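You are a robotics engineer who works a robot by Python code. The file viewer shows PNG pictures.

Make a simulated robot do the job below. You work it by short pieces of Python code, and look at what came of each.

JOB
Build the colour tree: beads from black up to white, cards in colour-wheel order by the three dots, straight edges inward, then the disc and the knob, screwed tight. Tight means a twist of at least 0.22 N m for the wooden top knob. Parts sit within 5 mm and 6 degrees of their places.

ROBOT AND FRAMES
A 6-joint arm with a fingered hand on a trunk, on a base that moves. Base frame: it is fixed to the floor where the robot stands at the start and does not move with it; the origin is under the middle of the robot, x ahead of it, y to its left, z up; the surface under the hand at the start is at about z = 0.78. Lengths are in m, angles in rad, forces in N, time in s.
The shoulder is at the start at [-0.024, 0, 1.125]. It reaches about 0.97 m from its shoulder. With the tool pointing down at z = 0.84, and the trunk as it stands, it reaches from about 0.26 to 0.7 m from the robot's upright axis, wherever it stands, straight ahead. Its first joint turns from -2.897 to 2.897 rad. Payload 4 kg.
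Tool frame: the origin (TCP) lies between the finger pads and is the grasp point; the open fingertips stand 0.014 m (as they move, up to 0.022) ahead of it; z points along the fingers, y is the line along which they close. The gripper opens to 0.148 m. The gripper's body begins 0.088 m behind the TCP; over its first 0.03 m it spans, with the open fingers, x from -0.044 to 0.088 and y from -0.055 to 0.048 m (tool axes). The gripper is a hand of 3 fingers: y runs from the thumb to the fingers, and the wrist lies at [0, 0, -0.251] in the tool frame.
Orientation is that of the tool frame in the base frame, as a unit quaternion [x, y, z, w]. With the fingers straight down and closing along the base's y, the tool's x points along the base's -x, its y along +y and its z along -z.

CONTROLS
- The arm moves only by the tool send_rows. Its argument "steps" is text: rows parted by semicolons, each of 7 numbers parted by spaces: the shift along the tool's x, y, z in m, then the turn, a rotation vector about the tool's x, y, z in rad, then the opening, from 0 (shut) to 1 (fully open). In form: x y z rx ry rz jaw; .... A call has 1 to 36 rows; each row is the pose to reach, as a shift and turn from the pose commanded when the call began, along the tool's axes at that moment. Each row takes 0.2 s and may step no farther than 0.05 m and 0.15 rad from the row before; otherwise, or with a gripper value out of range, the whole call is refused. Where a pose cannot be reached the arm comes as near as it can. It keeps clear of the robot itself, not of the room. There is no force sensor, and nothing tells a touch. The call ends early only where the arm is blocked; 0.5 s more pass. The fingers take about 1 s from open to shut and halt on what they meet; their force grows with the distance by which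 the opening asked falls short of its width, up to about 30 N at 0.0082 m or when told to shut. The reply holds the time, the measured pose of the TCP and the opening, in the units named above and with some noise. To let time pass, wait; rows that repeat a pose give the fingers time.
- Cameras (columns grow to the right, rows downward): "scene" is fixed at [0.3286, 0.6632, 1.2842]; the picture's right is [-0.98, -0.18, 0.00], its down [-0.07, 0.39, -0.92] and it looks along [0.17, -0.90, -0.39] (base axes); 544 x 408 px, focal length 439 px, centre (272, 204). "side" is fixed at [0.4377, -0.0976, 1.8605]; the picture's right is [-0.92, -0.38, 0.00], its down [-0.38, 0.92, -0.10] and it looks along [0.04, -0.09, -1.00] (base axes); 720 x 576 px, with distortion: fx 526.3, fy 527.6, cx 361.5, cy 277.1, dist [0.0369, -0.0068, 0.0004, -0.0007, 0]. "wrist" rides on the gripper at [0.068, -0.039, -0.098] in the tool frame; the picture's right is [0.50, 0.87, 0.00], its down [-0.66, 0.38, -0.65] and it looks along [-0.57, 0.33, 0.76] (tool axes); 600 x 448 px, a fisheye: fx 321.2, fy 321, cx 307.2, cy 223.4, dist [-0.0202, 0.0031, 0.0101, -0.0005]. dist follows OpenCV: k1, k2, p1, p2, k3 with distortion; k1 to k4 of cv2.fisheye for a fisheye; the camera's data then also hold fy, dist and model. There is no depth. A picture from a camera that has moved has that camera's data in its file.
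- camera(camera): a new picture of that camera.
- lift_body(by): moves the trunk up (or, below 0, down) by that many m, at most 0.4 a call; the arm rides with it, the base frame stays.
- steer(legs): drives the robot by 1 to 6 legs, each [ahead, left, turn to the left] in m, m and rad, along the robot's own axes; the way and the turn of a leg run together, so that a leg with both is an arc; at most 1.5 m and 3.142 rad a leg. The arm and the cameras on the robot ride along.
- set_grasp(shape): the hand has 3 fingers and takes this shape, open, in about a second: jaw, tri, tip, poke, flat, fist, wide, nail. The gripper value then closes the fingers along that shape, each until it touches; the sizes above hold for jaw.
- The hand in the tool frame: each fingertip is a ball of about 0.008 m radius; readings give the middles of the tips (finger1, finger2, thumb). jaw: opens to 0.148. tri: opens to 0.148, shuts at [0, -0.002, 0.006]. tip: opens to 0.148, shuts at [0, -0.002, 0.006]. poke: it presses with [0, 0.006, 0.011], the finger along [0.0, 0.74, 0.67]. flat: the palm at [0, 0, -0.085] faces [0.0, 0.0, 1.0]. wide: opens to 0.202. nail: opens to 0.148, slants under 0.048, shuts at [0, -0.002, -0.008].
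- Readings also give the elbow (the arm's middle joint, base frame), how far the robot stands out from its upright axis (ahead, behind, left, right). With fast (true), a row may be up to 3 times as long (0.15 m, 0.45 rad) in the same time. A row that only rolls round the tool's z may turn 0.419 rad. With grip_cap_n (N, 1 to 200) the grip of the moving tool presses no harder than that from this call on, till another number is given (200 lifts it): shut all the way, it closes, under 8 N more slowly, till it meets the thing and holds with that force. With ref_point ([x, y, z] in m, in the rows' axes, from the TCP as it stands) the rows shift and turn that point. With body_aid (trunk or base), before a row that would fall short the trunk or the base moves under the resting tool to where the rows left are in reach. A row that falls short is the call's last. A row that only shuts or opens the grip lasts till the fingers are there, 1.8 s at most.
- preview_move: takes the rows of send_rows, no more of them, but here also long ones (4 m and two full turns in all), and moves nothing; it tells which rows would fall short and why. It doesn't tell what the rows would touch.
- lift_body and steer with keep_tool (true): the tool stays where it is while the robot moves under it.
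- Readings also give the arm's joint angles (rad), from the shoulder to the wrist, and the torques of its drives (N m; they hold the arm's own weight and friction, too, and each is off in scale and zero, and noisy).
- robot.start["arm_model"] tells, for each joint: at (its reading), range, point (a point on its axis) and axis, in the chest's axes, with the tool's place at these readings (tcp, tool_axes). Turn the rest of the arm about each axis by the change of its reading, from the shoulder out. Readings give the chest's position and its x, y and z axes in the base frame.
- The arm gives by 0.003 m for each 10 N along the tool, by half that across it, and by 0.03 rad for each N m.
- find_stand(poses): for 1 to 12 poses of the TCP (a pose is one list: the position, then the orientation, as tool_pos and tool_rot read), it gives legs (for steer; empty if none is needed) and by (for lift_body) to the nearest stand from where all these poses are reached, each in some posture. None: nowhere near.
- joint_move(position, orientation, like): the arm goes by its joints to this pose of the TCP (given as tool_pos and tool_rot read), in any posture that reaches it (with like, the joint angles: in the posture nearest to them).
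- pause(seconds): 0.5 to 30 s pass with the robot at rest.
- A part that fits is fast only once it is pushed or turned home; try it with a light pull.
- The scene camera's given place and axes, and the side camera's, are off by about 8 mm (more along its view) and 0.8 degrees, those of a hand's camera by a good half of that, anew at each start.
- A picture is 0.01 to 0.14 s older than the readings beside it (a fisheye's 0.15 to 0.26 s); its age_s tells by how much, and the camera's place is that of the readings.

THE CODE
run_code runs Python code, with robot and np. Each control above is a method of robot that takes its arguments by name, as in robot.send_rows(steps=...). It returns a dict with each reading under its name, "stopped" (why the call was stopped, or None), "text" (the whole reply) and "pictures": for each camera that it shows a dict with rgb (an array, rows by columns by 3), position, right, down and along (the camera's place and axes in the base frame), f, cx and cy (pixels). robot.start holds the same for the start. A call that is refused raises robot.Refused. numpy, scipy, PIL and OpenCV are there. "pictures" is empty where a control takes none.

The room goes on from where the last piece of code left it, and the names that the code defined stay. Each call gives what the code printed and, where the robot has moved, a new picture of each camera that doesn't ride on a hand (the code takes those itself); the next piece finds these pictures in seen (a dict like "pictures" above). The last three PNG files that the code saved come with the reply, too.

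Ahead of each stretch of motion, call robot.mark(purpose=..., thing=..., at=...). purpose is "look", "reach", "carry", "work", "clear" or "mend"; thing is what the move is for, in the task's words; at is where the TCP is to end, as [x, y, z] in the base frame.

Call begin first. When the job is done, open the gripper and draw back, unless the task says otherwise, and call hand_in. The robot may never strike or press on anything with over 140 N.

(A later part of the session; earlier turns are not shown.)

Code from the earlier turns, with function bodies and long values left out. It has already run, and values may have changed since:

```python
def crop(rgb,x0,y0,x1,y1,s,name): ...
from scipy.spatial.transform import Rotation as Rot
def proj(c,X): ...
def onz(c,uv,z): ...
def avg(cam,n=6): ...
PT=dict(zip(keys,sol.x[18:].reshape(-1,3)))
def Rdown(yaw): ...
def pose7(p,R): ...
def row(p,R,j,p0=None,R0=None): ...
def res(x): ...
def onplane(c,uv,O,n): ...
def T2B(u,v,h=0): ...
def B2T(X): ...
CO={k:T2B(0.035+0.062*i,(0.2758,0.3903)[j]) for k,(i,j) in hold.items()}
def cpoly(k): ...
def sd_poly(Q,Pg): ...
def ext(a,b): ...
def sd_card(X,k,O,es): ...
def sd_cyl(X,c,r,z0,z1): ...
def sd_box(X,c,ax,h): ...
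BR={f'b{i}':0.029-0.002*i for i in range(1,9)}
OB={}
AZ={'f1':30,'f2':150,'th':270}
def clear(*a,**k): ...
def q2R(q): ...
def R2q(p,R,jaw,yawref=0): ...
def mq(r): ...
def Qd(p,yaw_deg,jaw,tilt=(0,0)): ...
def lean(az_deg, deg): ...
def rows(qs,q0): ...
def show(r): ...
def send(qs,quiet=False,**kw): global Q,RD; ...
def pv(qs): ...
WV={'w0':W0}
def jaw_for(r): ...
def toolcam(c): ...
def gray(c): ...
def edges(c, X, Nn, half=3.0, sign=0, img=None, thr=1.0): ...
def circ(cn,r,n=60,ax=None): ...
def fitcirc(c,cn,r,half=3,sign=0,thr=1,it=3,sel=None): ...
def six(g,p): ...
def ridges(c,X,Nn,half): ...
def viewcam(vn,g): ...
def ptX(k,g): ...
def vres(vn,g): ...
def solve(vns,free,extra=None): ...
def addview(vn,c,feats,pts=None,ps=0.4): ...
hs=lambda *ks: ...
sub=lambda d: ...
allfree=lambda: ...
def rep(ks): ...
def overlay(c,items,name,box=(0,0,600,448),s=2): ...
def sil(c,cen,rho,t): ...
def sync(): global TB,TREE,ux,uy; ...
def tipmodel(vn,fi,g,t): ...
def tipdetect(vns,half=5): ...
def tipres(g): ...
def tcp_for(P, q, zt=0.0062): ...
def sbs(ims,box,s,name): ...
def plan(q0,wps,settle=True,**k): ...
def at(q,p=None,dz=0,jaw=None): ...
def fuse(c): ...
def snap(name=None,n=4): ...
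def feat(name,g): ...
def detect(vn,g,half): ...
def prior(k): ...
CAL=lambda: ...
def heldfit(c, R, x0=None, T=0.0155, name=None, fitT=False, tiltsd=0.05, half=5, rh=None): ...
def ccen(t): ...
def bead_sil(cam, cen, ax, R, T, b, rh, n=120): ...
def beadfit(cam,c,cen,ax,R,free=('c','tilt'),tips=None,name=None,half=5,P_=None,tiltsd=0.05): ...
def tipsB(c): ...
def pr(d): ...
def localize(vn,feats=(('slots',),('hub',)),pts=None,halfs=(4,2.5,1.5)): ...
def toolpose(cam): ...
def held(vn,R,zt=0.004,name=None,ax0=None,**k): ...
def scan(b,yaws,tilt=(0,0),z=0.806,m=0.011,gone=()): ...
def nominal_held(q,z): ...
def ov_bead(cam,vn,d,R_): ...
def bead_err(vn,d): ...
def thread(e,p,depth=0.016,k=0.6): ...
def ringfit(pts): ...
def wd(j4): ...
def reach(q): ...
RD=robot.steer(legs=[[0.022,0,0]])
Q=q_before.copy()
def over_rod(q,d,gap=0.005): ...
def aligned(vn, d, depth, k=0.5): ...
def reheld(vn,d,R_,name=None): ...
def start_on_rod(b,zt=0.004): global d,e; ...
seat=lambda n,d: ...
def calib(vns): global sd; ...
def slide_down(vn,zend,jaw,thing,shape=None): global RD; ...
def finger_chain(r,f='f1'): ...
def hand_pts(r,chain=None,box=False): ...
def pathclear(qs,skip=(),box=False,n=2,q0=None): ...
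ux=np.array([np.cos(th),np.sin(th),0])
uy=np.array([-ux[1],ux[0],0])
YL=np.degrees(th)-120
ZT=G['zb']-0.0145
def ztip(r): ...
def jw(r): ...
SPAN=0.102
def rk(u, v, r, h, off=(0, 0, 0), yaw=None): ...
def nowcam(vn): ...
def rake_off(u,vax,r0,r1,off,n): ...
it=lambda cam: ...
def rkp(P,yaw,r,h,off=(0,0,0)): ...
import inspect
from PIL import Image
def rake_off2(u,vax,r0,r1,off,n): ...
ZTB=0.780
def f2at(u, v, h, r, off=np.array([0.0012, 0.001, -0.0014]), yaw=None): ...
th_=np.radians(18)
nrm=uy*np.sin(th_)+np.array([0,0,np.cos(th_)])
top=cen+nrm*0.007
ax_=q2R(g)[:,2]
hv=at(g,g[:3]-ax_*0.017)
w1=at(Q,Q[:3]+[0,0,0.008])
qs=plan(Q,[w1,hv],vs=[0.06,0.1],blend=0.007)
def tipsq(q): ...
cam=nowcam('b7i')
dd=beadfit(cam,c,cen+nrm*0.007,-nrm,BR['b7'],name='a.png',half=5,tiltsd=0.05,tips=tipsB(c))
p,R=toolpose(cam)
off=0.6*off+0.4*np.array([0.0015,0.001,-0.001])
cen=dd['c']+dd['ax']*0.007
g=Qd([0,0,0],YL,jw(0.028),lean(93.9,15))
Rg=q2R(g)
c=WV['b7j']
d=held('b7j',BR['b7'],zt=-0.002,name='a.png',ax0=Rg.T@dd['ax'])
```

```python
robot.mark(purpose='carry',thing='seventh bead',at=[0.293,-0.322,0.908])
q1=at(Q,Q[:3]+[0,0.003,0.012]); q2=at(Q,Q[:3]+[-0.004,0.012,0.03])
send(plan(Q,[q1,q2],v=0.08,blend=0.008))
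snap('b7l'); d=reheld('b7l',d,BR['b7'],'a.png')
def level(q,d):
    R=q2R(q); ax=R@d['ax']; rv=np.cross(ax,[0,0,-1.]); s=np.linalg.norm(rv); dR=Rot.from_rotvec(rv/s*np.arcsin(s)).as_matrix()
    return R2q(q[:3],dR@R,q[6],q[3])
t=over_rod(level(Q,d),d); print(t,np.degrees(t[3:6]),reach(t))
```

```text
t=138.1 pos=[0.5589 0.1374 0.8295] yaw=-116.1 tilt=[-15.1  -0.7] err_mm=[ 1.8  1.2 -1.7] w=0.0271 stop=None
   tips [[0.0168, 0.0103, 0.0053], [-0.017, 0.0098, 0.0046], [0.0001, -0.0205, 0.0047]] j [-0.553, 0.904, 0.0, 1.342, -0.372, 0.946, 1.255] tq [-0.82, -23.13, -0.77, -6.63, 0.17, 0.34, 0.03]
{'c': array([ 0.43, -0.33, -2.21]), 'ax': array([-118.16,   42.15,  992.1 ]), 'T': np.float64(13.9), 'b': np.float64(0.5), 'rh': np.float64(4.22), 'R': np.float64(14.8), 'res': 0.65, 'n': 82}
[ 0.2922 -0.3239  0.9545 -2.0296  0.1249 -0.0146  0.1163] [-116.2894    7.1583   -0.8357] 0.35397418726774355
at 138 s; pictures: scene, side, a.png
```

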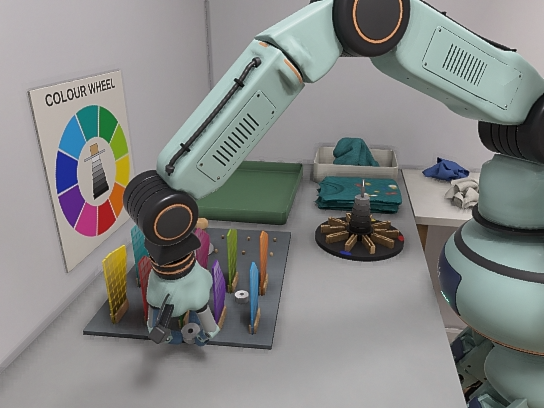

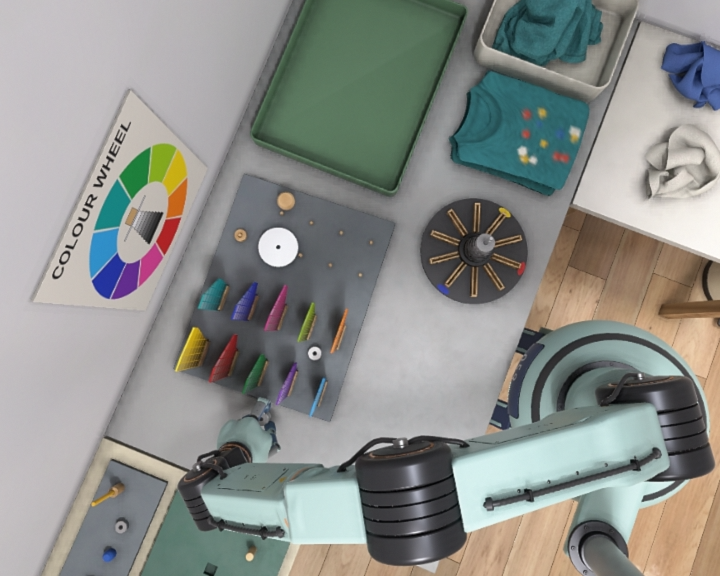

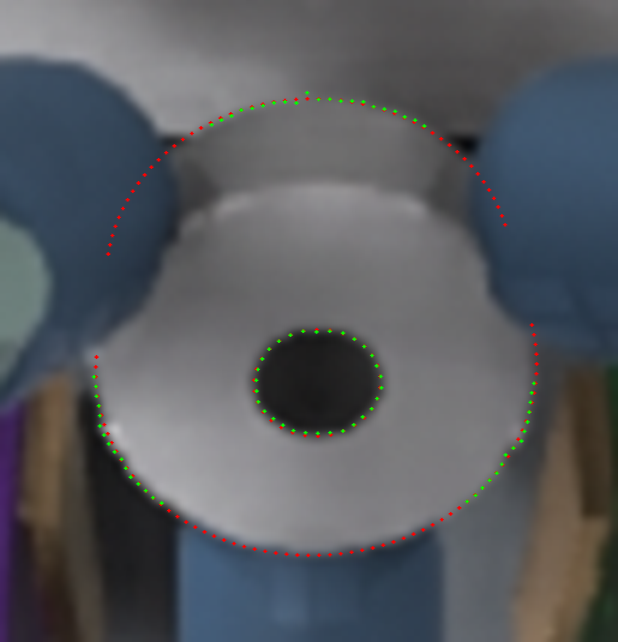

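```python
w1=Qd([0.465,0.135,0.935],YL,Q[6],(-6,0)); w2=at(t,[0.305,-0.27,0.972]); w3=at(t,dz=0.010)
qs=plan(Q,[w1,w2,w3,t],vs=[0.2,0.22,0.1,0.05],blend=[0.09,0.03,0.008])
pc=pathclear(qs[:-4],skip=['b7']); print(len(qs),pc,pv(qs))
assert pc[0][0]>12
send(qs)
snap('b7u'); localize('b7u'); d=reheld('b7u',d,BR['b7'],'a.png'); e,ax,p,R=bead_err('b7u',d)
```

```text
19 [(-2.0, 'sky', 'f2'), (-0.8, 'purple', 'f2'), (18.9, 'rod', 'f2'), (26.9, 'green', 'f2')] every row is in reach
Traceback (most recent call last):
  File "code104", line 4, in <module>
    assert pc[0][0]>12
           ^^^^^^^^^^^
AssertionError
at 138 s; pictures: scene, side
```

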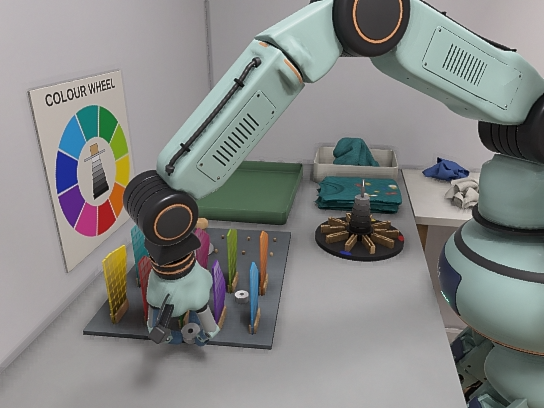

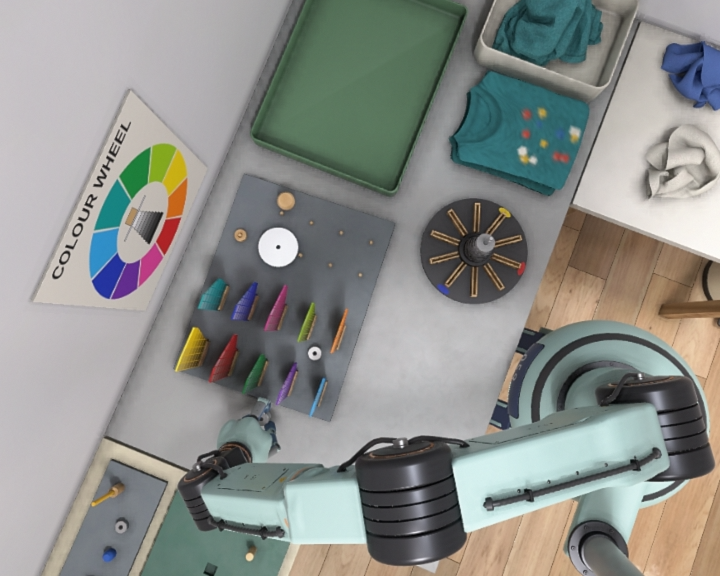

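```python
w1=Qd([0.535,0.158,0.965],YL,Q[6],(-8,0)); w2=at(t,[0.305,-0.27,0.974]); w3=at(t,dz=0.010)
qs=plan(Q,[w1,w2,w3,t],vs=[0.2,0.22,0.1,0.05],blend=[0.06,0.03,0.008])
pc=pathclear(qs[:-4],skip=['b7']); print(len(qs),pc,pv(qs))
assert pc[0][0]>12
send(qs)
snap('b7u'); localize('b7u'); d=reheld('b7u',d,BR['b7'],'a.png'); e,ax,p,R=bead_err('b7u',d)
```

```text
20 [(15.6, 'purple', 'f2'), (20.1, 'rod', 'f2'), (25.4, 'green', 'f2'), (32.3, 'sky', 'th')] every row is in reach
t=142.2 pos=[ 0.2929 -0.3224  0.9552] yaw=-116.4 tilt=[ 7.  -0.8] err_mm=[0.7 1.5 0.7] w=0.0272 stop=None
   tips [[0.0184, 0.0097, 0.0054], [-0.017, 0.0098, 0.0046], [0.0001, -0.0197, 0.0044]] j [0.775, 0.161, 0.0, 2.337, 0.314, 0.651, -0.574] tq [1.04, -11.76, -1.02, -4.84, 0.16, 0.18, 0.15]
loc b7u 172 0.17 [ 0.31 -0.19  0.49 -0.8  -0.72  0.37]
{'c': array([ 0.29,  0.56, -1.74]), 'ax': array([-112.67,   -2.04,  993.63]), 'T': np.float64(13.9), 'b': np.float64(0.5), 'rh': np.float64(4.22), 'R': np.float64(14.8), 'res': 0.5, 'n': 81}
rod-bottom mm [-0.93  0.07 -5.14] bead tilt deg [-2.11  1.15] tool [ 0.2935 -0.3226  0.9551] tool-cmd [1.3  1.31 0.65]
at 142 s; pictures: scene, side, a.png
```

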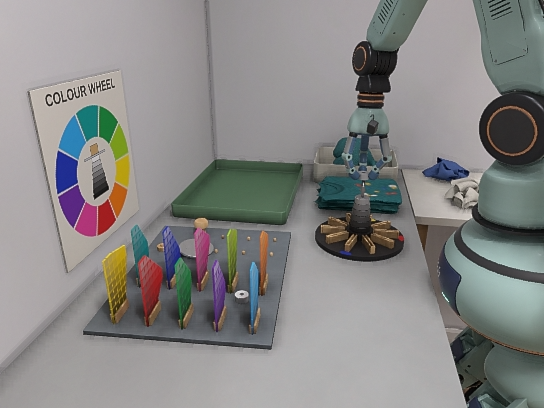

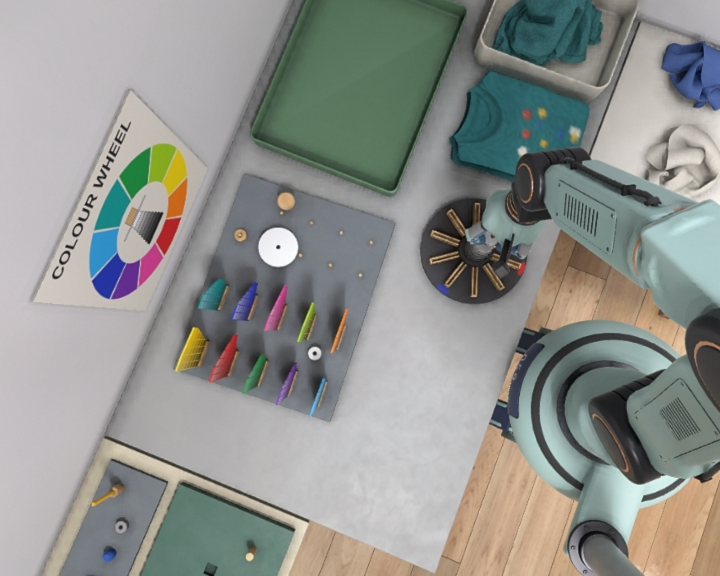

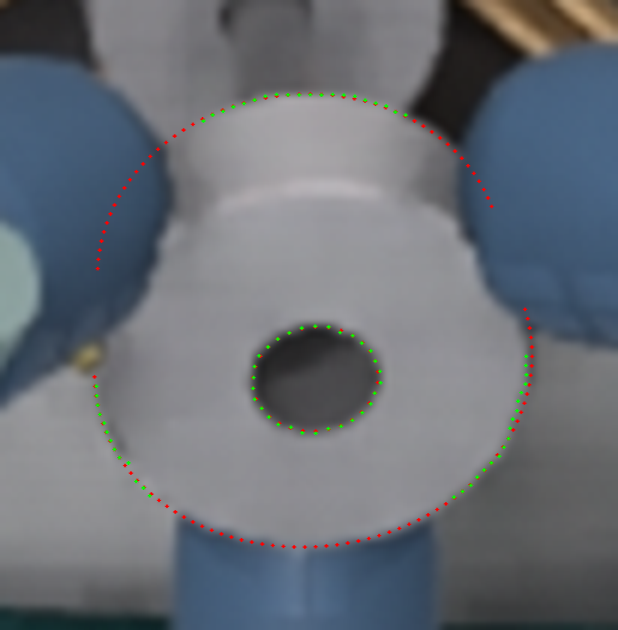

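```python
t=aligned('b7u',d,0.009)
send(plan(Q,[at(t,dz=0.0115),t],vs=[0.02,0.025],blend=0.002)); snap('b7v'); localize('b7v'); d=reheld('b7v',d,BR['b7'],'b.png'); e,ax,p,R=bead_err('b7v',d)
print(seat(7,d))
```

```text
t=143.8 pos=[ 0.291  -0.3221  0.9414] yaw=-116.3 tilt=[ 5.8 -2.8] err_mm=[-0.2  1.5  0.8] w=0.0272 stop=None
   tips [[0.0166, 0.0112, 0.0048], [-0.017, 0.0098, 0.0046], [0.0001, -0.0197, 0.0044]] j [0.782, 0.173, 0.0, 2.381, 0.379, 0.564, -0.649] tq [1.48, -10.75, -0.93, -4.89, 0.26, 0.18, 0.02]
loc b7v 172 0.18 [ 0.51  0.52  0.12  0.77 -0.97  0.22]
{'c': array([ 0.49,  0.5 , -2.23]), 'ax': array([-100.66,   -6.77,  994.9 ]), 'T': np.float64(13.9), 'b': np.float64(0.5), 'rh': np.float64(4.22), 'R': np.float64(14.8), 'res': 0.52, 'n': 79}
rod-bottom mm [ 0.8  -1.34  8.12] bead tilt deg [-0.08  0.83] tool [ 0.2914 -0.3213  0.9413] tool-cmd [0.16 2.23 0.7 ]
0.9065582413174186
at 144 s; pictures: scene, side, b.png
```

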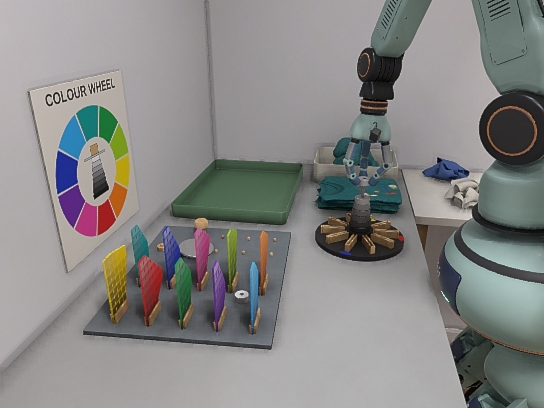

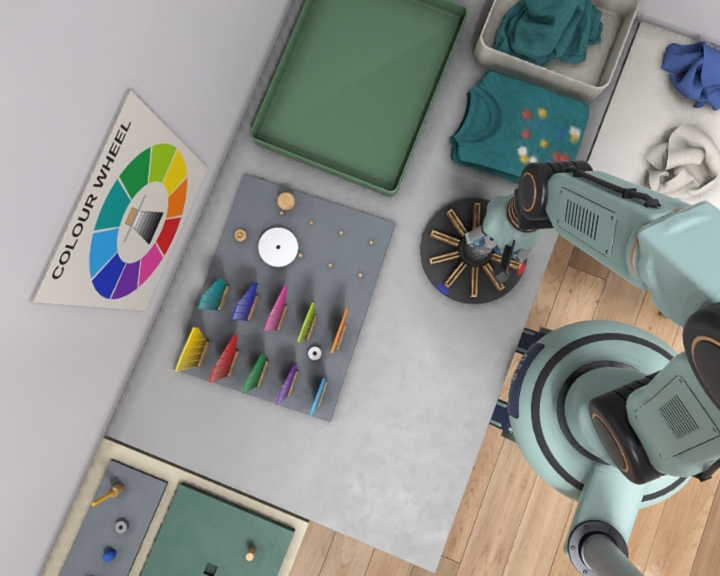

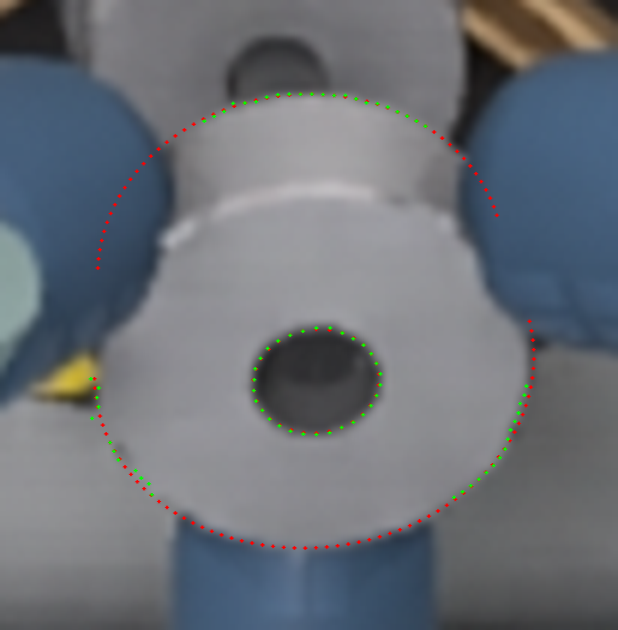

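```python
e=e*np.array([0.75,0.8,1])
slide_down('b7v',seat(7,d),0.052/0.202,'seventh bead')
show(RD); snap('b7w'); Image.fromarray(WV['b7w']['rgb']).resize((1200,896)).save('b.png'); OB.pop('b7',None)
```

```text
z err at step 0.0 [1.47, -11.73, -1.27, -5.24, 0.23, 0.08, 0.13]
t=146.3 pos=[ 0.2911 -0.3236  0.9063] yaw=-116.1 tilt=[ 5.6 -2.7] err_mm=[-0.5  0.7 -0.3] w=0.0267 stop=None
   tips [[0.0141, 0.0086, 0.0039], [-0.0148, 0.0092, 0.0047], [-0.0001, -0.0163, 0.0041]] j [0.771, 0.267, 0.0, 2.395, 0.457, 0.461, -0.73] tq [1.06, -11.39, -0.71, -2.96, 0.21, 0.56, 0.09]
t=147.4 pos=[ 0.2911 -0.322   0.9058] yaw=-116.3 tilt=[ 5.8 -2.8] err_mm=[-0.5  2.3 -0.8] w=0.0526 stop=None
   tips [[0.0285, 0.0168, 0.0063], [-0.0298, 0.0167, 0.006], [-0.0003, -0.0331, 0.006]] j [0.773, 0.271, 0.0, 2.395, 0.459, 0.461, -0.733] tq [1.79, -12.0, -0.67, -4.51, 0.18, 0.19, 0.07]
at 147 s; pictures: scene, side, b.png
```

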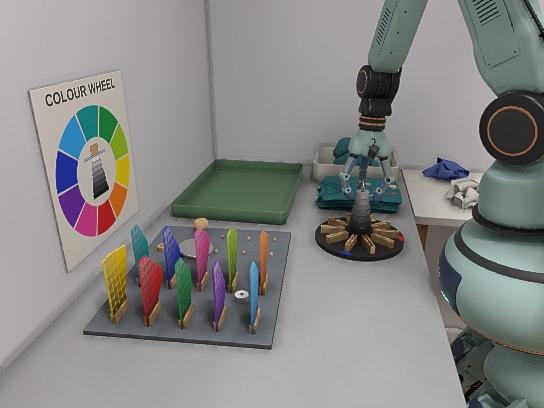

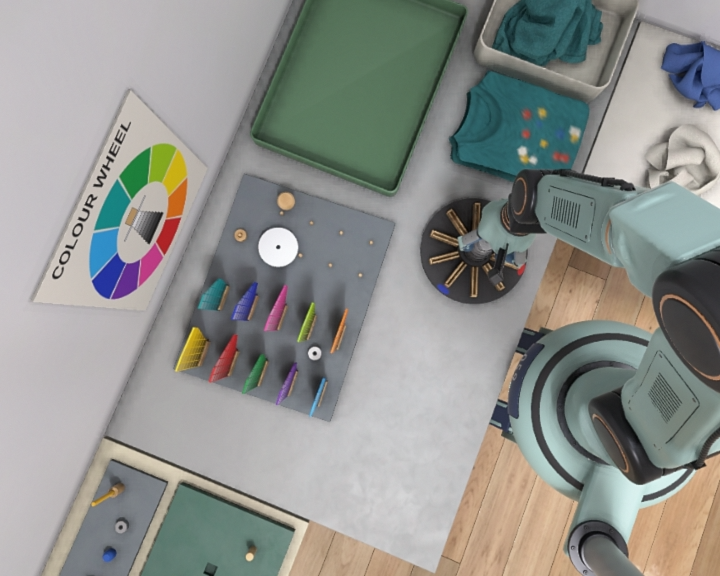

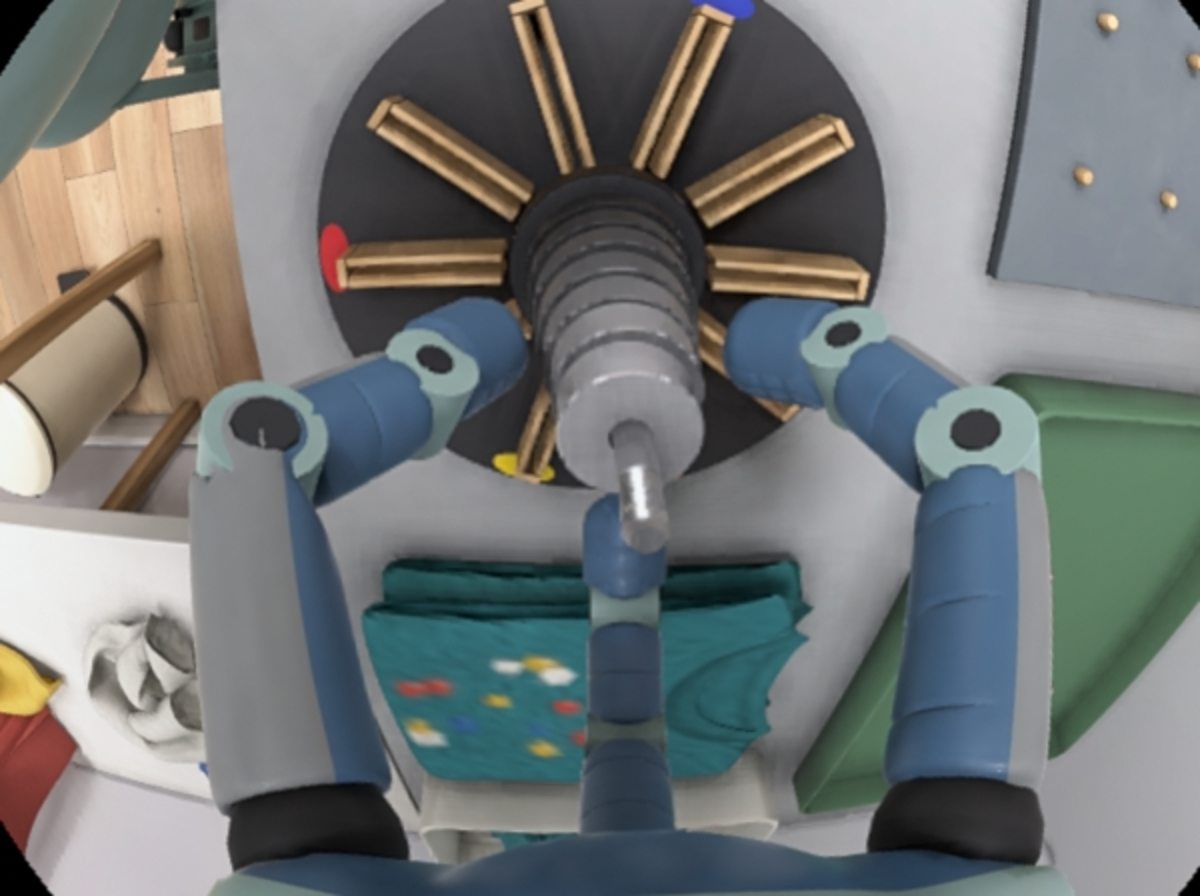

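```python
AM=robot.start['arm_model']; print(AM)
print(RD['text'])
```

```text
{'at': [1.01421, 0.24731, 0.0, 1.89019, 0.13998, 0.93829, -2.66407], 'range': [[-2.86234, 2.86234], [-1.46608, 2.05949], [0.0, 0.0], [0.03491, 2.56563], [-2.86234, 2.86234], [-2.00713, 2.00713], [-3.00197, 3.00197]], 'point': [[0.03, 0.0, -0.1675], [0.03, 0.0, 0.0], [0.0445, -0.0234, 0.1089], [0.0979, -0.1091, 0.3537], [0.158, -0.2057, 0.3264], [0.2627, -0.374, 0.2002], [0.272, -0.374, 0.1309]], 'axis': [[0.0, 0.0, -1.0], [0.8491, 0.5283, 0.0], [0.0, 0.0, 0.0], [0.8491, 0.5283, 0.0], [0.4457, -0.7164, -0.5368], [0.8803, 0.4595, 0.1177], [0.1325, -0.0001, -0.9912]], 'slides': [False, False, False, False, False, False, False], 'tcp': [0.2959, -0.3741, -0.0482], 'tool_axes': [[-0.9912, 0.0001, -0.1325], [0.0001, 1.0, -0.0001], [0.1325, -0.0001, -0.9912]]}
time: 147.4
tool_pos: [0.2911, -0.322, 0.9058]
tool_rot: [0.848, 0.527, 0.047, -0.03]
grip_width: 0.0526
shape: wide
fingertips: [[0.0285, 0.0168, 0.0063], [-0.0298, 0.0167, 0.006], [-0.0003, -0.0331, 0.006]]
joint angles: [0.773, 0.271, 0.0, 2.395, 0.459, 0.461, -0.733]
joint torques: [1.79, -12.0, -0.67, -4.51, 0.18, 0.19, 0.07]
elbow: [0.1817, -0.2125, 1.458]
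joints allow a turn about the tool's z of: [3.665, -2.269]
trunk travel left (down, up): [-0.275, 0.042]
robot x, y, heading: [0.0604, -0.1183, -0.005]
stands out: [0.292, 0.278, 0.355, 0.286]
chest position: [0.0082, -0.1175, 1.1298]
chest axes: [[0.9912, 0.0, -0.1322], [0.0, 1.0, 0.0], [0.1322, 0.0, 0.9912]]
at 147 s; pictures: none, as the robot has not moved
```

```python
from scipy.optimize import least_squares
A_at=np.array(AM['at']); A_p=np.array(AM['point']); A_ax=np.array(AM['axis']); A_rng=np.array(AM['range']); JI=[0,1,3,4,5,6]
def chest(rd=None):
    rd=rd or RD; return np.array(rd['chest position']),np.array(rd['chest axes']).T
def fk(j,ch=None,pts=False):
    cp,cR=ch or chest(); R=np.eye(3); t=np.zeros(3); P=[]
    for i in JI:
        P.append(cp+cR@(R@A_p[i]+t))
        Ri=Rot.from_rotvec(A_ax[i]/np.linalg.norm(A_ax[i])*(j[i]-A_at[i])).as_matrix(); t=t+R@(A_p[i]-Ri@A_p[i]); R=R@Ri
    p=cp+cR@(R@np.array(AM['tcp'])+t); Rt=cR@R@np.array(AM['tool_axes']).T
    return (p,Rt,np.array(P)) if pts else (p,Rt)
def ik(q,j0=None,ch=None):
    j=np.array(RD['joint angles'] if j0 is None else j0,float); Rq=q2R(q)
    def f(x):
        jj=j.copy(); jj[JI]=x; p,R=fk(jj,ch); return np.r_[p-q[:3],0.25*Rot.from_matrix(R@Rq.T).as_rotvec()]
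    s=least_squares(f,j[JI],method='lm'); j[JI]=s.x; return j,np.abs(s.fun).max()
def ikpath(qs,j0=None,ch=None):
    out=[]; j=j0
    for q in qs: j,er=ik(q,j,ch); out.append(np.r_[j,er])
    return np.array(out)
print(fk(RD['joint angles'])[0],RD['tool_pos'],ik(Q))
YN=YL+90; print(YN)
for ub,L_ in ((0.006,6),(0.006,8),(0.006,10),(0.009,10),(0.003,6)):
  for yaw in (YN,YN+10,YN-10):
    q=Qd([0,0,0],yaw,jw(0.02),lean(183.9,L_)); P_=T2B(ub,0.302); P_[2]=0.7985; q[:3]=tcp_for(P_,q,0.005)
    print(ub,L_,round(yaw),clear(q[:3],q2R(q),0.021,skip=['b8'],n=3),ik(q,[-0.25,0.6,0,2.2,0,0.2,-0.9])[0].round(2))
for uax,r in ((-0.012,0.11),(-0.012,0.08),(-0.012,0.04)):
    q=rk(uax,0.2995,r,0.001,yaw=YN); print(uax,r,clear(q[:3],q2R(q),r,skip=['b8'],n=3),ik(q,[-0.25,0.6,0,2.2,0,0.2,-0.9])[0].round(2))
```

```text
[ 0.2909 -0.3214  0.9059] [0.2911, -0.322, 0.9058] (array([ 0.7817,  0.2733,  0.    ,  2.3884,  0.4664,  0.4673, -0.7489]), np.float64(3.3306690738754696e-16))
-26.116739203811605
0.006 6 -26 [(-1.1, 'orange', 'palm'), (3.5, 'sky', 'palm'), (14.4, 'h_orange', 'f2')] [-0.26  0.6   0.    2.17 -0.37  0.15 -0.5 ]
0.006 6 -16 [(-1.1, 'orange', 'palm'), (3.5, 'sky', 'palm'), (18.2, 'h_orange', 'f2')] [-0.26  0.6   0.    2.17 -0.37  0.15 -0.67]
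0.006 6 -36 [(-1.1, 'orange', 'palm'), (3.5, 'sky', 'palm'), (9.8, 'h_orange', 'f2')] [-0.26  0.6   0.    2.17 -0.37  0.15 -0.32]
0.006 8 -26 [(0.4, 'orange', 'palm'), (5.9, 'sky', 'palm'), (14.4, 'h_orange', 'f2')] [-0.26  0.6   0.    2.2  -0.65  0.1  -0.22]
0.006 8 -16 [(0.4, 'orange', 'palm'), (5.9, 'sky', 'palm'), (18.2, 'h_orange', 'f2')] [-0.26  0.6   0.    2.2  -0.65  0.1  -0.39]
0.006 8 -36 [(0.4, 'orange', 'palm'), (5.9, 'sky', 'palm'), (9.9, 'h_orange', 'f2')] [-0.26  0.6   0.    2.2  -0.65  0.1  -0.04]
0.006 10 -26 [(1.9, 'orange', 'palm'), (8.7, 'sky', 'palm'), (14.4, 'h_orange', 'f2')] [-0.27  0.59  0.    2.23 -1.26  0.07  0.4 ]
0.006 10 -16 [(1.9, 'orange', 'palm'), (6.2, 'sky', 'f2'), (18.2, 'h_orange', 'f2')] [-0.27  0.59  0.    2.23 -1.26  0.07  0.22]
0.006 10 -36 [(1.9, 'orange', 'palm'), (8.7, 'sky', 'palm'), (10.0, 'h_orange', 'f2')] [-0.27  0.59  0.    2.23 -1.26  0.07  0.57]
0.009 10 -26 [(0.4, 'orange', 'palm'), (6.6, 'sky', 'palm'), (14.4, 'h_orange', 'f2')] [-0.26  0.6   0.    2.22 -1.17  0.07  0.3 ]
0.009 10 -16 [(0.4, 'orange', 'palm'), (6.6, 'sky', 'palm'), (17.2, 'h_orange', 'th')] [-0.26  0.6   0.    2.22 -1.17  0.07  0.13]
0.009 10 -36 [(0.4, 'orange', 'palm'), (6.6, 'sky', 'palm'), (10.0, 'h_orange', 'f2')] [-0.26  0.6   0.    2.22 -1.17  0.07  0.48]
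0.003 6 -26 [(0.4, 'orange', 'palm'), (5.2, 'sky', 'palm'), (14.5, 'h_orange', 'f2')] [-0.26  0.6   0.    2.18 -0.39  0.14 -0.48]
0.003 6 -16 [(0.4, 'orange', 'palm'), (5.2, 'sky', 'palm'), (18.6, 'h_orange', 'f2')] [-0.26  0.6   0.    2.18 -0.39  0.14 -0.65]
0.003 6 -36 [(0.4, 'orange', 'palm'), (5.2, 'sky', 'palm'), (9.8, 'h_orange', 'f2')] [-0.26  0.6   0.    2.18 -0.39  0.14 -0.3 ]
-0.012 0.11 [(2.3, 'orange', 'palm'), (4.1, 'sky', 'palm'), (12.0, 'h_lime', 'f2')] [-0.25  0.65  0.    2.14 -0.14  0.23 -0.73]
-0.012 0.08 [(2.3, 'orange', 'palm'), (9.3, 'sky', 'palm'), (22.1, 'h_lime', 'f2')] [-0.25  0.6   0.    2.15 -0.12  0.27 -0.75]
-0.012 0.04 [(2.3, 'orange', 'palm'), (9.3, 'sky', 'palm'), (11.9, 'h_orange', 'f2')] [-0.25  0.6   0.    2.15 -0.12  0.27 -0.75]
at 147 s; pictures: none, as the robot has not moved
```

```python
Y8=YN-4.4; e8=np.array([np.cos(np.radians(Y8+30)),np.sin(np.radians(Y8+30)),0])
B8=PT['b8'].copy(); AX8=B8-e8*0.0835; print(B2T(AX8))
off=np.array([0.001,0.001,-0.0003])
up=at(Q,dz=0.972-Q[2]); up[4:6]*=0.5
hv=rkp(AX8-e8*0.002,Y8,0.11,0.024,off); hi=rkp(AX8-e8*0.012,Y8,0.11,0); hi[2]=0.955; mid=rkp(AX8-e8*0.008,Y8,0.11,0.06,off)
w=Qd([0.36,-0.16,0.972],-60,0.7)
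qs=plan(Q,[up,hi,mid,hv],vs=[0.16,0.22,0.15,0.08],blend=[0.018,0.02,0.02])
pc=pathclear(qs); print(len(qs),pc,pv(qs)); print(ikpath(qs)[::3].round(2))
```

```text
[-0.0125  0.3055  0.0154]
20 [(7.7, 'orange', 'palm'), (8.8, 'lime', 'f2'), (18.3, 'rod', 'f1'), (132.1, 'sky', 'f1')] every row is in reach
[[ 0.78  0.24  0.    2.39  0.42  0.49 -0.7   0.  ]
 [ 0.62  0.05  0.    2.4   0.23  0.6  -0.54  0.  ]
 [ 0.28  0.04  0.    2.42  0.13  0.55 -0.56  0.  ]
 [-0.03  0.1   0.    2.34  0.02  0.56 -0.58  0.  ]
 [-0.27  0.22  0.    2.19 -0.06  0.6  -0.69  0.  ]
 [-0.27  0.45  0.    2.2  -0.1   0.37 -0.68  0.  ]
 [-0.26  0.58  0.    2.16 -0.13  0.27 -0.66  0.  ]]
at 147 s; pictures: scene, side
```

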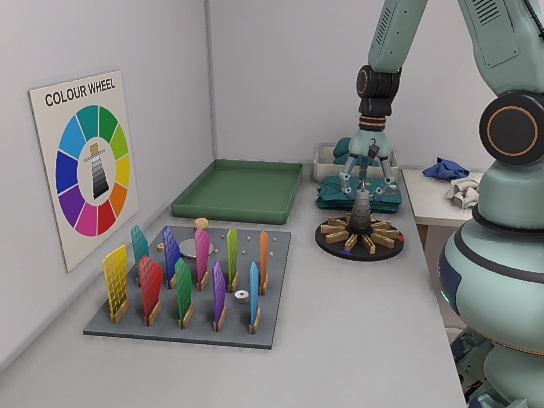

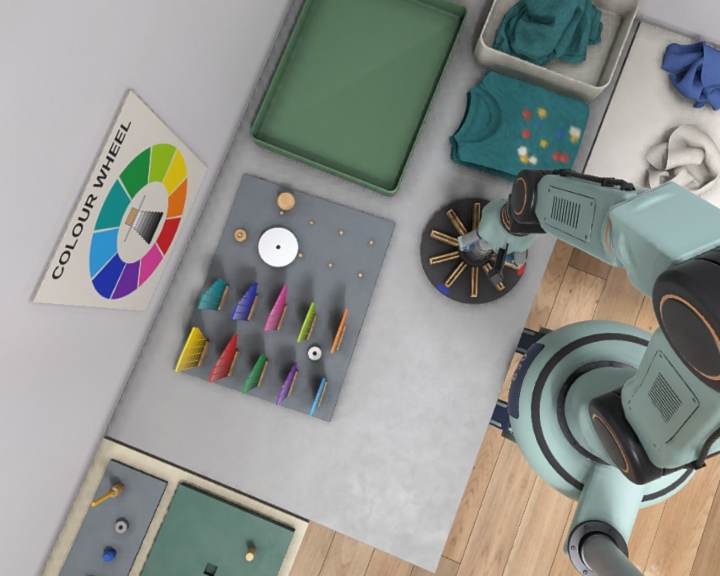

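```python
hi[:3]+=uy*0.006; mid[:3]+=uy*0.001
qs=plan(Q,[up,hi,mid,hv],vs=[0.16,0.22,0.15,0.08],blend=[0.018,0.02,0.02]); print(pathclear(qs))
robot.mark(purpose='reach',thing='white bead',at=hv[:3].round(3).tolist())
send(qs)
snap('b8a'); Image.fromarray(WV['b8a']['rgb']).resize((1200,896)).save('b.png'); print([B2T(t) for t in tipsB(WV['b8a'])])
Sn=avg('scene'); crop(Sn['rgb'],330,170,400,240,12,'a.png')
```

```text
[(7.7, 'orange', 'palm'), (8.8, 'lime', 'f2'), (13.5, 'purple', 'f2'), (18.3, 'rod', 'f1')]
t=151.6 pos=[ 0.4262 -0.0115  0.8082] yaw=-30.6 tilt=[-0.1  0.3] err_mm=[ 0.1  0.7 -2.4] w=0.2019 stop=None
   tips [[0.0969, 0.055, -0.0117], [-0.0962, 0.0548, -0.0122], [-0.0006, -0.1088, -0.0141]] j [-0.265, 0.592, 0.0, 2.154, -0.129, 0.272, -0.649] tq [-0.35, -17.41, -0.87, -3.93, 0.15, 0.08, 0.12]
[array([-0.0641,  0.4056,  0.033 ]), array([0.0949, 0.296 , 0.0329]), array([-0.0765,  0.2154,  0.0356])]
at 152 s; pictures: scene, side, b.png, a.png
```

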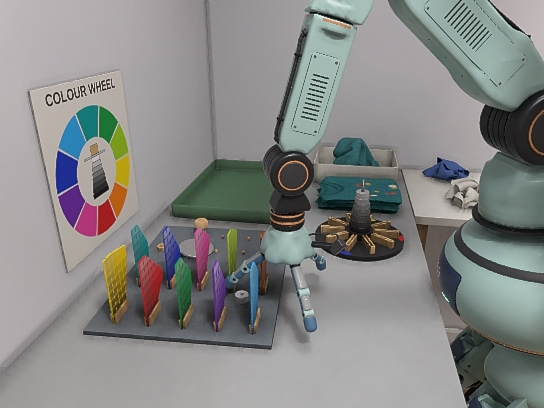

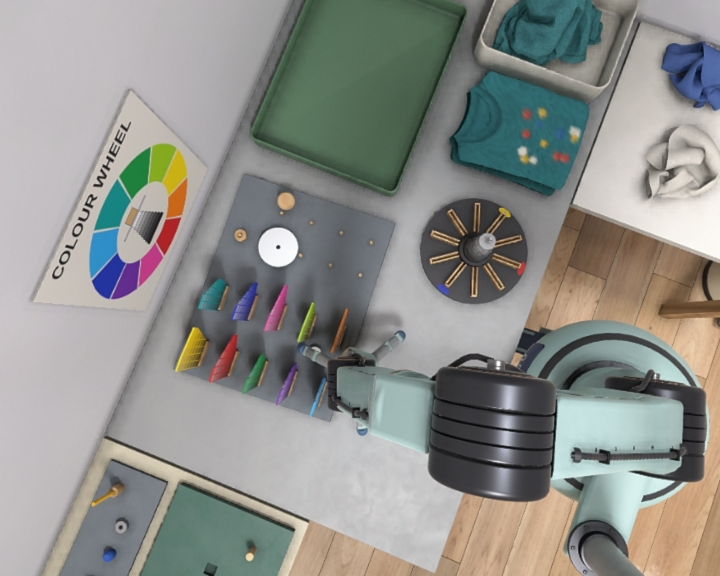

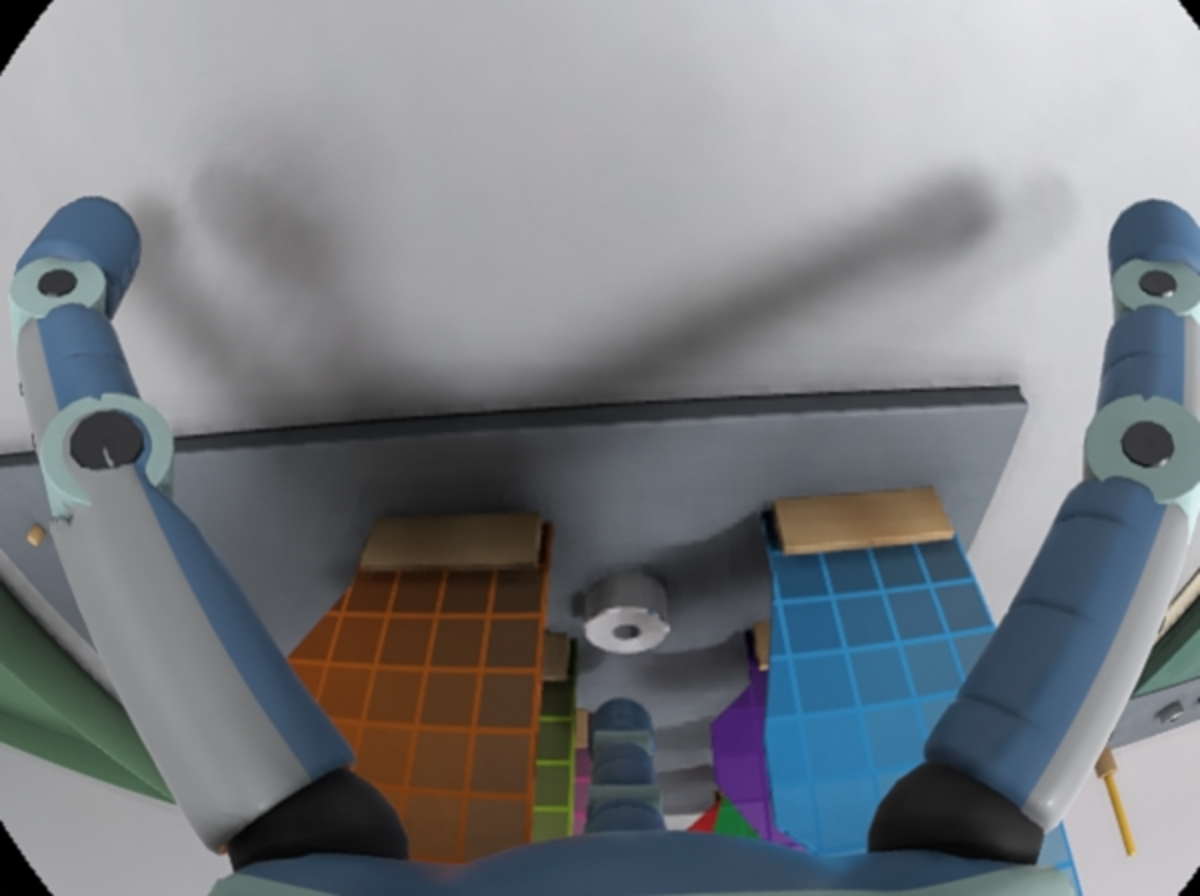

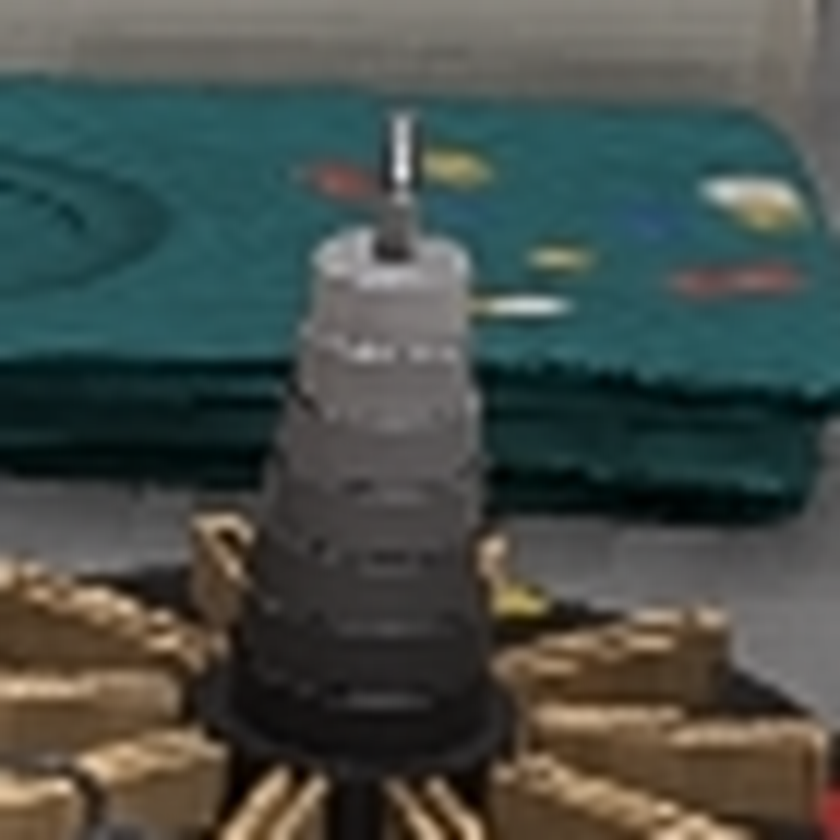

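```python
c=WV['b8a']; cam=nowcam('b8a')
X=onz(cam,[[313.3,315.3]],ZT+0.0148)[0]; print(B2T(X))
dd=beadfit(cam,c,X,np.array([0,0,-1.]),BR['b8'],free=('c',),name='a.png',half=3); pr(dd); print(B2T(dd['c']))
p,R=toolpose(cam); tp=p+R@np.array(c['rd']['fingertips'][1]); print('tip',B2T(tp),'axis',B2T(p),'off',p-Q[:3])
print('edge',[B2T(onz(cam,[x],ZT+0.001)[0]).round(4) for x in ([150,221.5],[300,210.5],[450,202.5])])
its=[]
for k in ('orange','sky','lime','purple'):
    P=cpoly(k); P=np.vstack([np.linspace(a,b,12) for a,b in zip(P,np.roll(P,-1,0))]); X=CO[k]+[0,0,0.0009]+np.outer(P[:,0],-uy)+np.outer(P[:,1],[0,0,1]); its.append((proj(cam,X),(255,255,0)))
its.append((proj(cam,np.array([T2B(0,v,0.0015) for v in np.linspace(0.2,0.4165,40)])),(255,0,0)))
overlay(c,its,'b.png',(100,180,540,448),3)
```

```text
[0.0696 0.3006 0.0157]
{'c': array([511.68, -10.87, 802.92]), 'ax': array([    0.,    -0., -1000.]), 'T': np.float64(13.9), 'b': np.float64(0.5), 'rh': np.float64(4.22), 'R': np.float64(12.8), 'res': 0.53, 'n': 146}
[0.0699 0.3002 0.0159]
tip [0.0951 0.296  0.0328] axis [-0.0152  0.3053  0.021 ] off [ 0.0003  0.0006 -0.0026]
edge [array([-0.0006,  0.2169,  0.0019]), array([-0.0012,  0.2987,  0.0019]), array([-0.0012,  0.3746,  0.0019])]
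at 152 s; pictures: a.png, b.png
```

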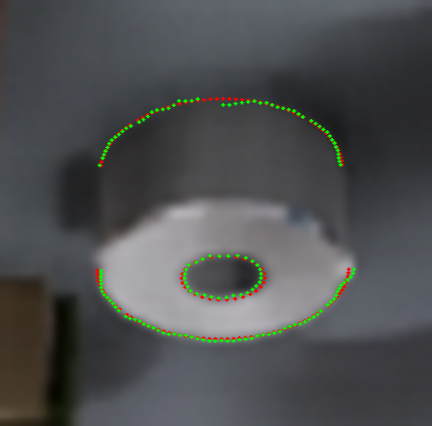

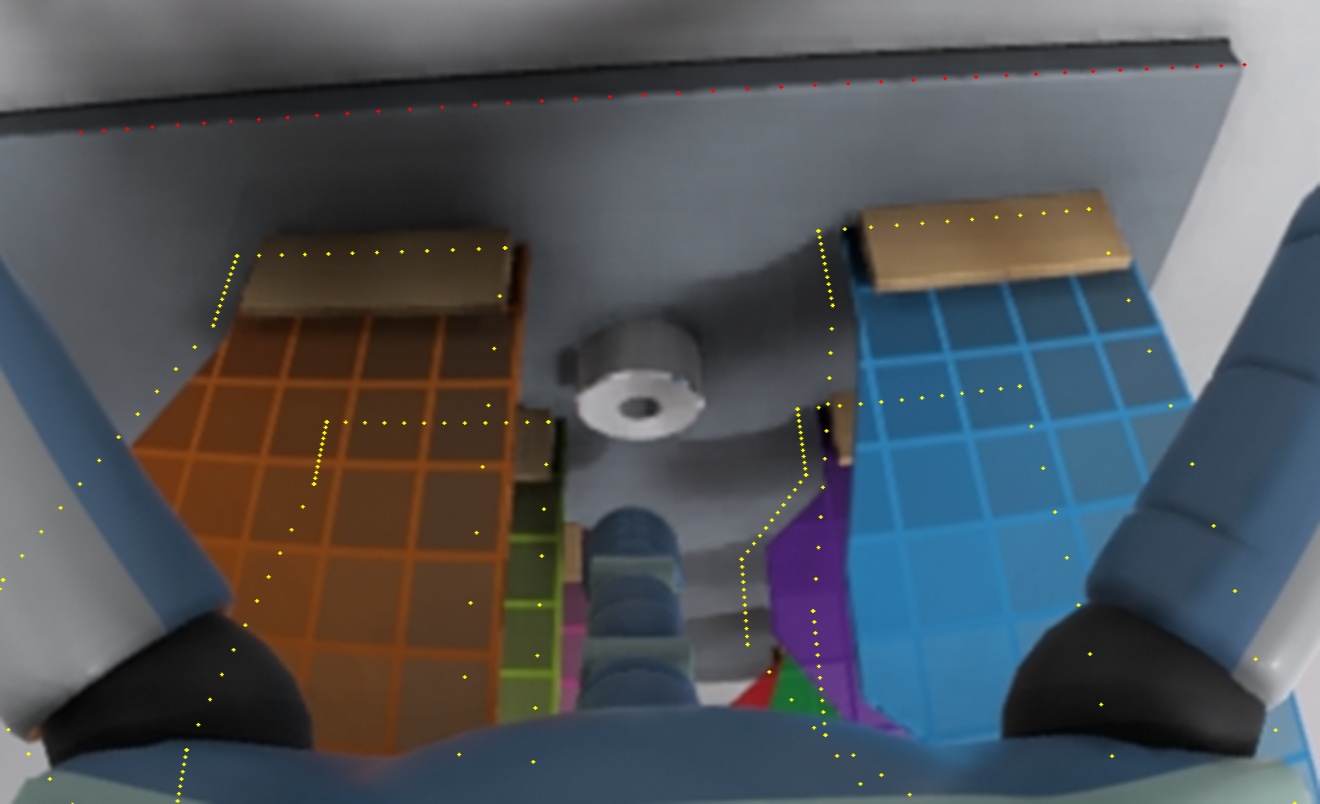

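```python
print(list(WV.keys()))
c=WV['b7h']; cam=nowcam('b7h'); its=[]
for k in CO:
    P=cpoly(k); P=np.vstack([np.linspace(a,b,12) for a,b in zip(P,np.roll(P,-1,0))]); X=CO[k]+[0,0,0.0015]+uy*0.005+np.outer(P[:,0],-uy)+np.outer(P[:,1],[0,0,1]); its.append((proj(cam,X),(255,255,0)))
overlay(c,its,'b.png',(150,260,590,448),3)
c=WV['b6w']; cam=nowcam('b6w'); its=[]
for k in CO:
    P=cpoly(k); P=np.vstack([np.linspace(a,b,12) for a,b in zip(P,np.roll(P,-1,0))]); X=CO[k]+[0,0,0.0015]+uy*0.005+np.outer(P[:,0],-uy)+np.outer(P[:,1],[0,0,1]); its.append((proj(cam,X),(255,255,0)))
overlay(c,its,'a.png',(480,200,600,448),4)
```

```text
['w0', 'w1', 'b1h', 'b1g', 'b1g2', 'b1g3', 'b1c', 'b1t', 'b1u', 'b1v', 'b1w', 'b2h', 'b2u', 'b2v', 'b2r', 'b3h', 'b3c', 'b3u', 'b3v', 'b3r', 'b4c', 'b4u', 'b4v', 'b4r', 'b5h', 'b5c', 'b5u', 'b5v', 'b5r', 'b6h', 'b6a', 'b6b', 'b6d', 'b6c', 'b6u', 'm1', 'm2', 'm3', 'b6l', 'b6v', 'b6w', 'b7a', 'b7b', 'b7c', 'b7d', 'b7e', 'b7f', 'b7g', 'b7h', 'b7i', 'b7j', 'b7l', 'b7u', 'b7v', 'b7w', 'b8a']
at 152 s; pictures: b.png, a.png
```

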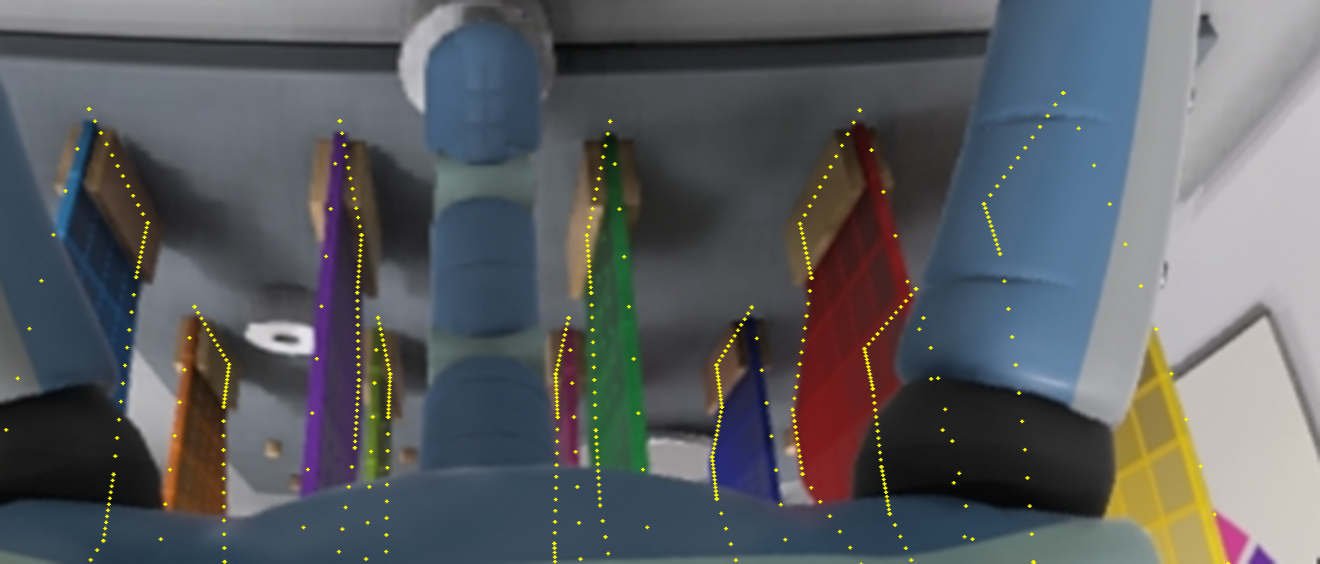

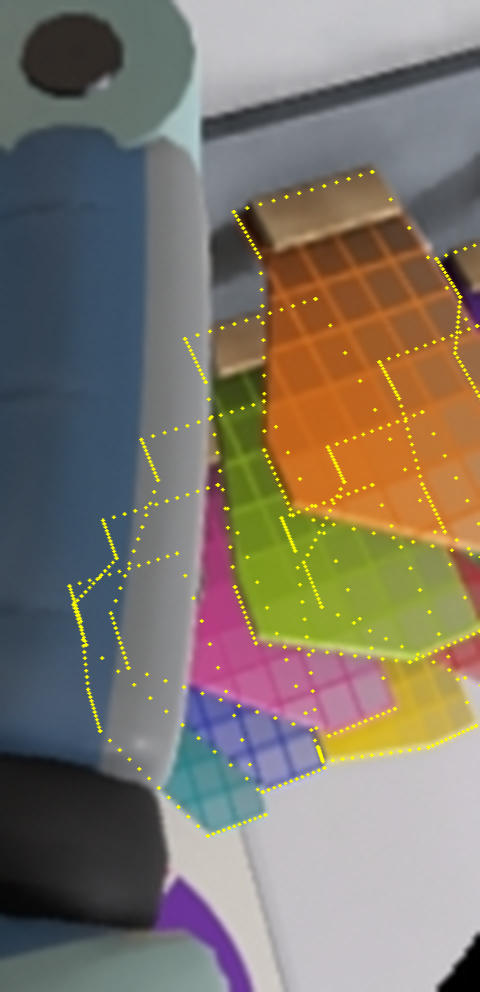

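```python
for k in CO: CO[k]=CO[k]+uy*0.004+np.array([0,0,0.001])
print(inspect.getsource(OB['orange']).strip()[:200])
Y8=YN-6.5; e8=np.array([np.cos(np.radians(Y8+30)),np.sin(np.radians(Y8+30)),0])
B8=dd['c'].copy(); AX8=B8-e8*0.0825; print(B2T(AX8))
off=np.array([0.0005,0.0007,-0.0020])
a1=rkp(AX8,Y8,0.11,0.014,off); a2=rkp(AX8,Y8,0.11,0.001,off)
qs1=plan(Q,[a1,a2],vs=[0.04,0.035],blend=0.003,settle=False)
rs=np.linspace(0.11,0.056,11)[1:]; qs2=np.array([rkp(AX8,Y8,r,0.0012,off) for r in rs]); qs=np.vstack([qs1,qs2,qs2[-1]])
pc=pathclear(qs,skip=['b8']); print(len(qs),pc)
```

```text
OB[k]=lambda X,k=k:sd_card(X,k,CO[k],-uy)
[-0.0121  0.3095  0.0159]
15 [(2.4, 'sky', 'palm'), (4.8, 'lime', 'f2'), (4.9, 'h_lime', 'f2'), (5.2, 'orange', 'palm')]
at 152 s; pictures: none, as the robot has not moved
```

```python
send(qs1,quiet=True); print(RD['joint torques'],RD['tool_pos'],Q[:3])
robot.mark(purpose='work',thing='white bead, drawn out from between the cards',at=qs2[-1][:3].round(3).tolist())
send(np.vstack([qs2,qs2[-1]]))
snap('b8b'); c=WV['b8b']; Image.fromarray(c['rgb']).resize((1200,896)).save('b.png'); print([B2T(t) for t in tipsB(c)])
```

```text
[0.1, -17.86, -0.84, -2.91, 0.08, 0.06, 0.1] [0.4308, -0.0072, 0.7883] [ 0.4288 -0.0078  0.7893]
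t=157.3 pos=[ 0.4296 -0.0062  0.8074] yaw=-32.5 tilt=[0.1 0.2] err_mm=[ 0.8  1.6 -0.4] w=0.094 stop=None
   tips [[0.0465, 0.0275, 0.0056], [-0.048, 0.0271, 0.0058], [0.0006, -0.0552, 0.006]] j [-0.274, 0.6, 0.0, 2.138, -0.131, 0.279, -0.606] tq [-0.45, -17.85, -1.19, -3.46, 0.23, 0.13, 0.07]
[array([-0.0328,  0.3601,  0.0149]), array([0.043 , 0.3037, 0.0144]), array([-0.0449,  0.2663,  0.0145])]
at 157 s; pictures: scene, side, b.png
```

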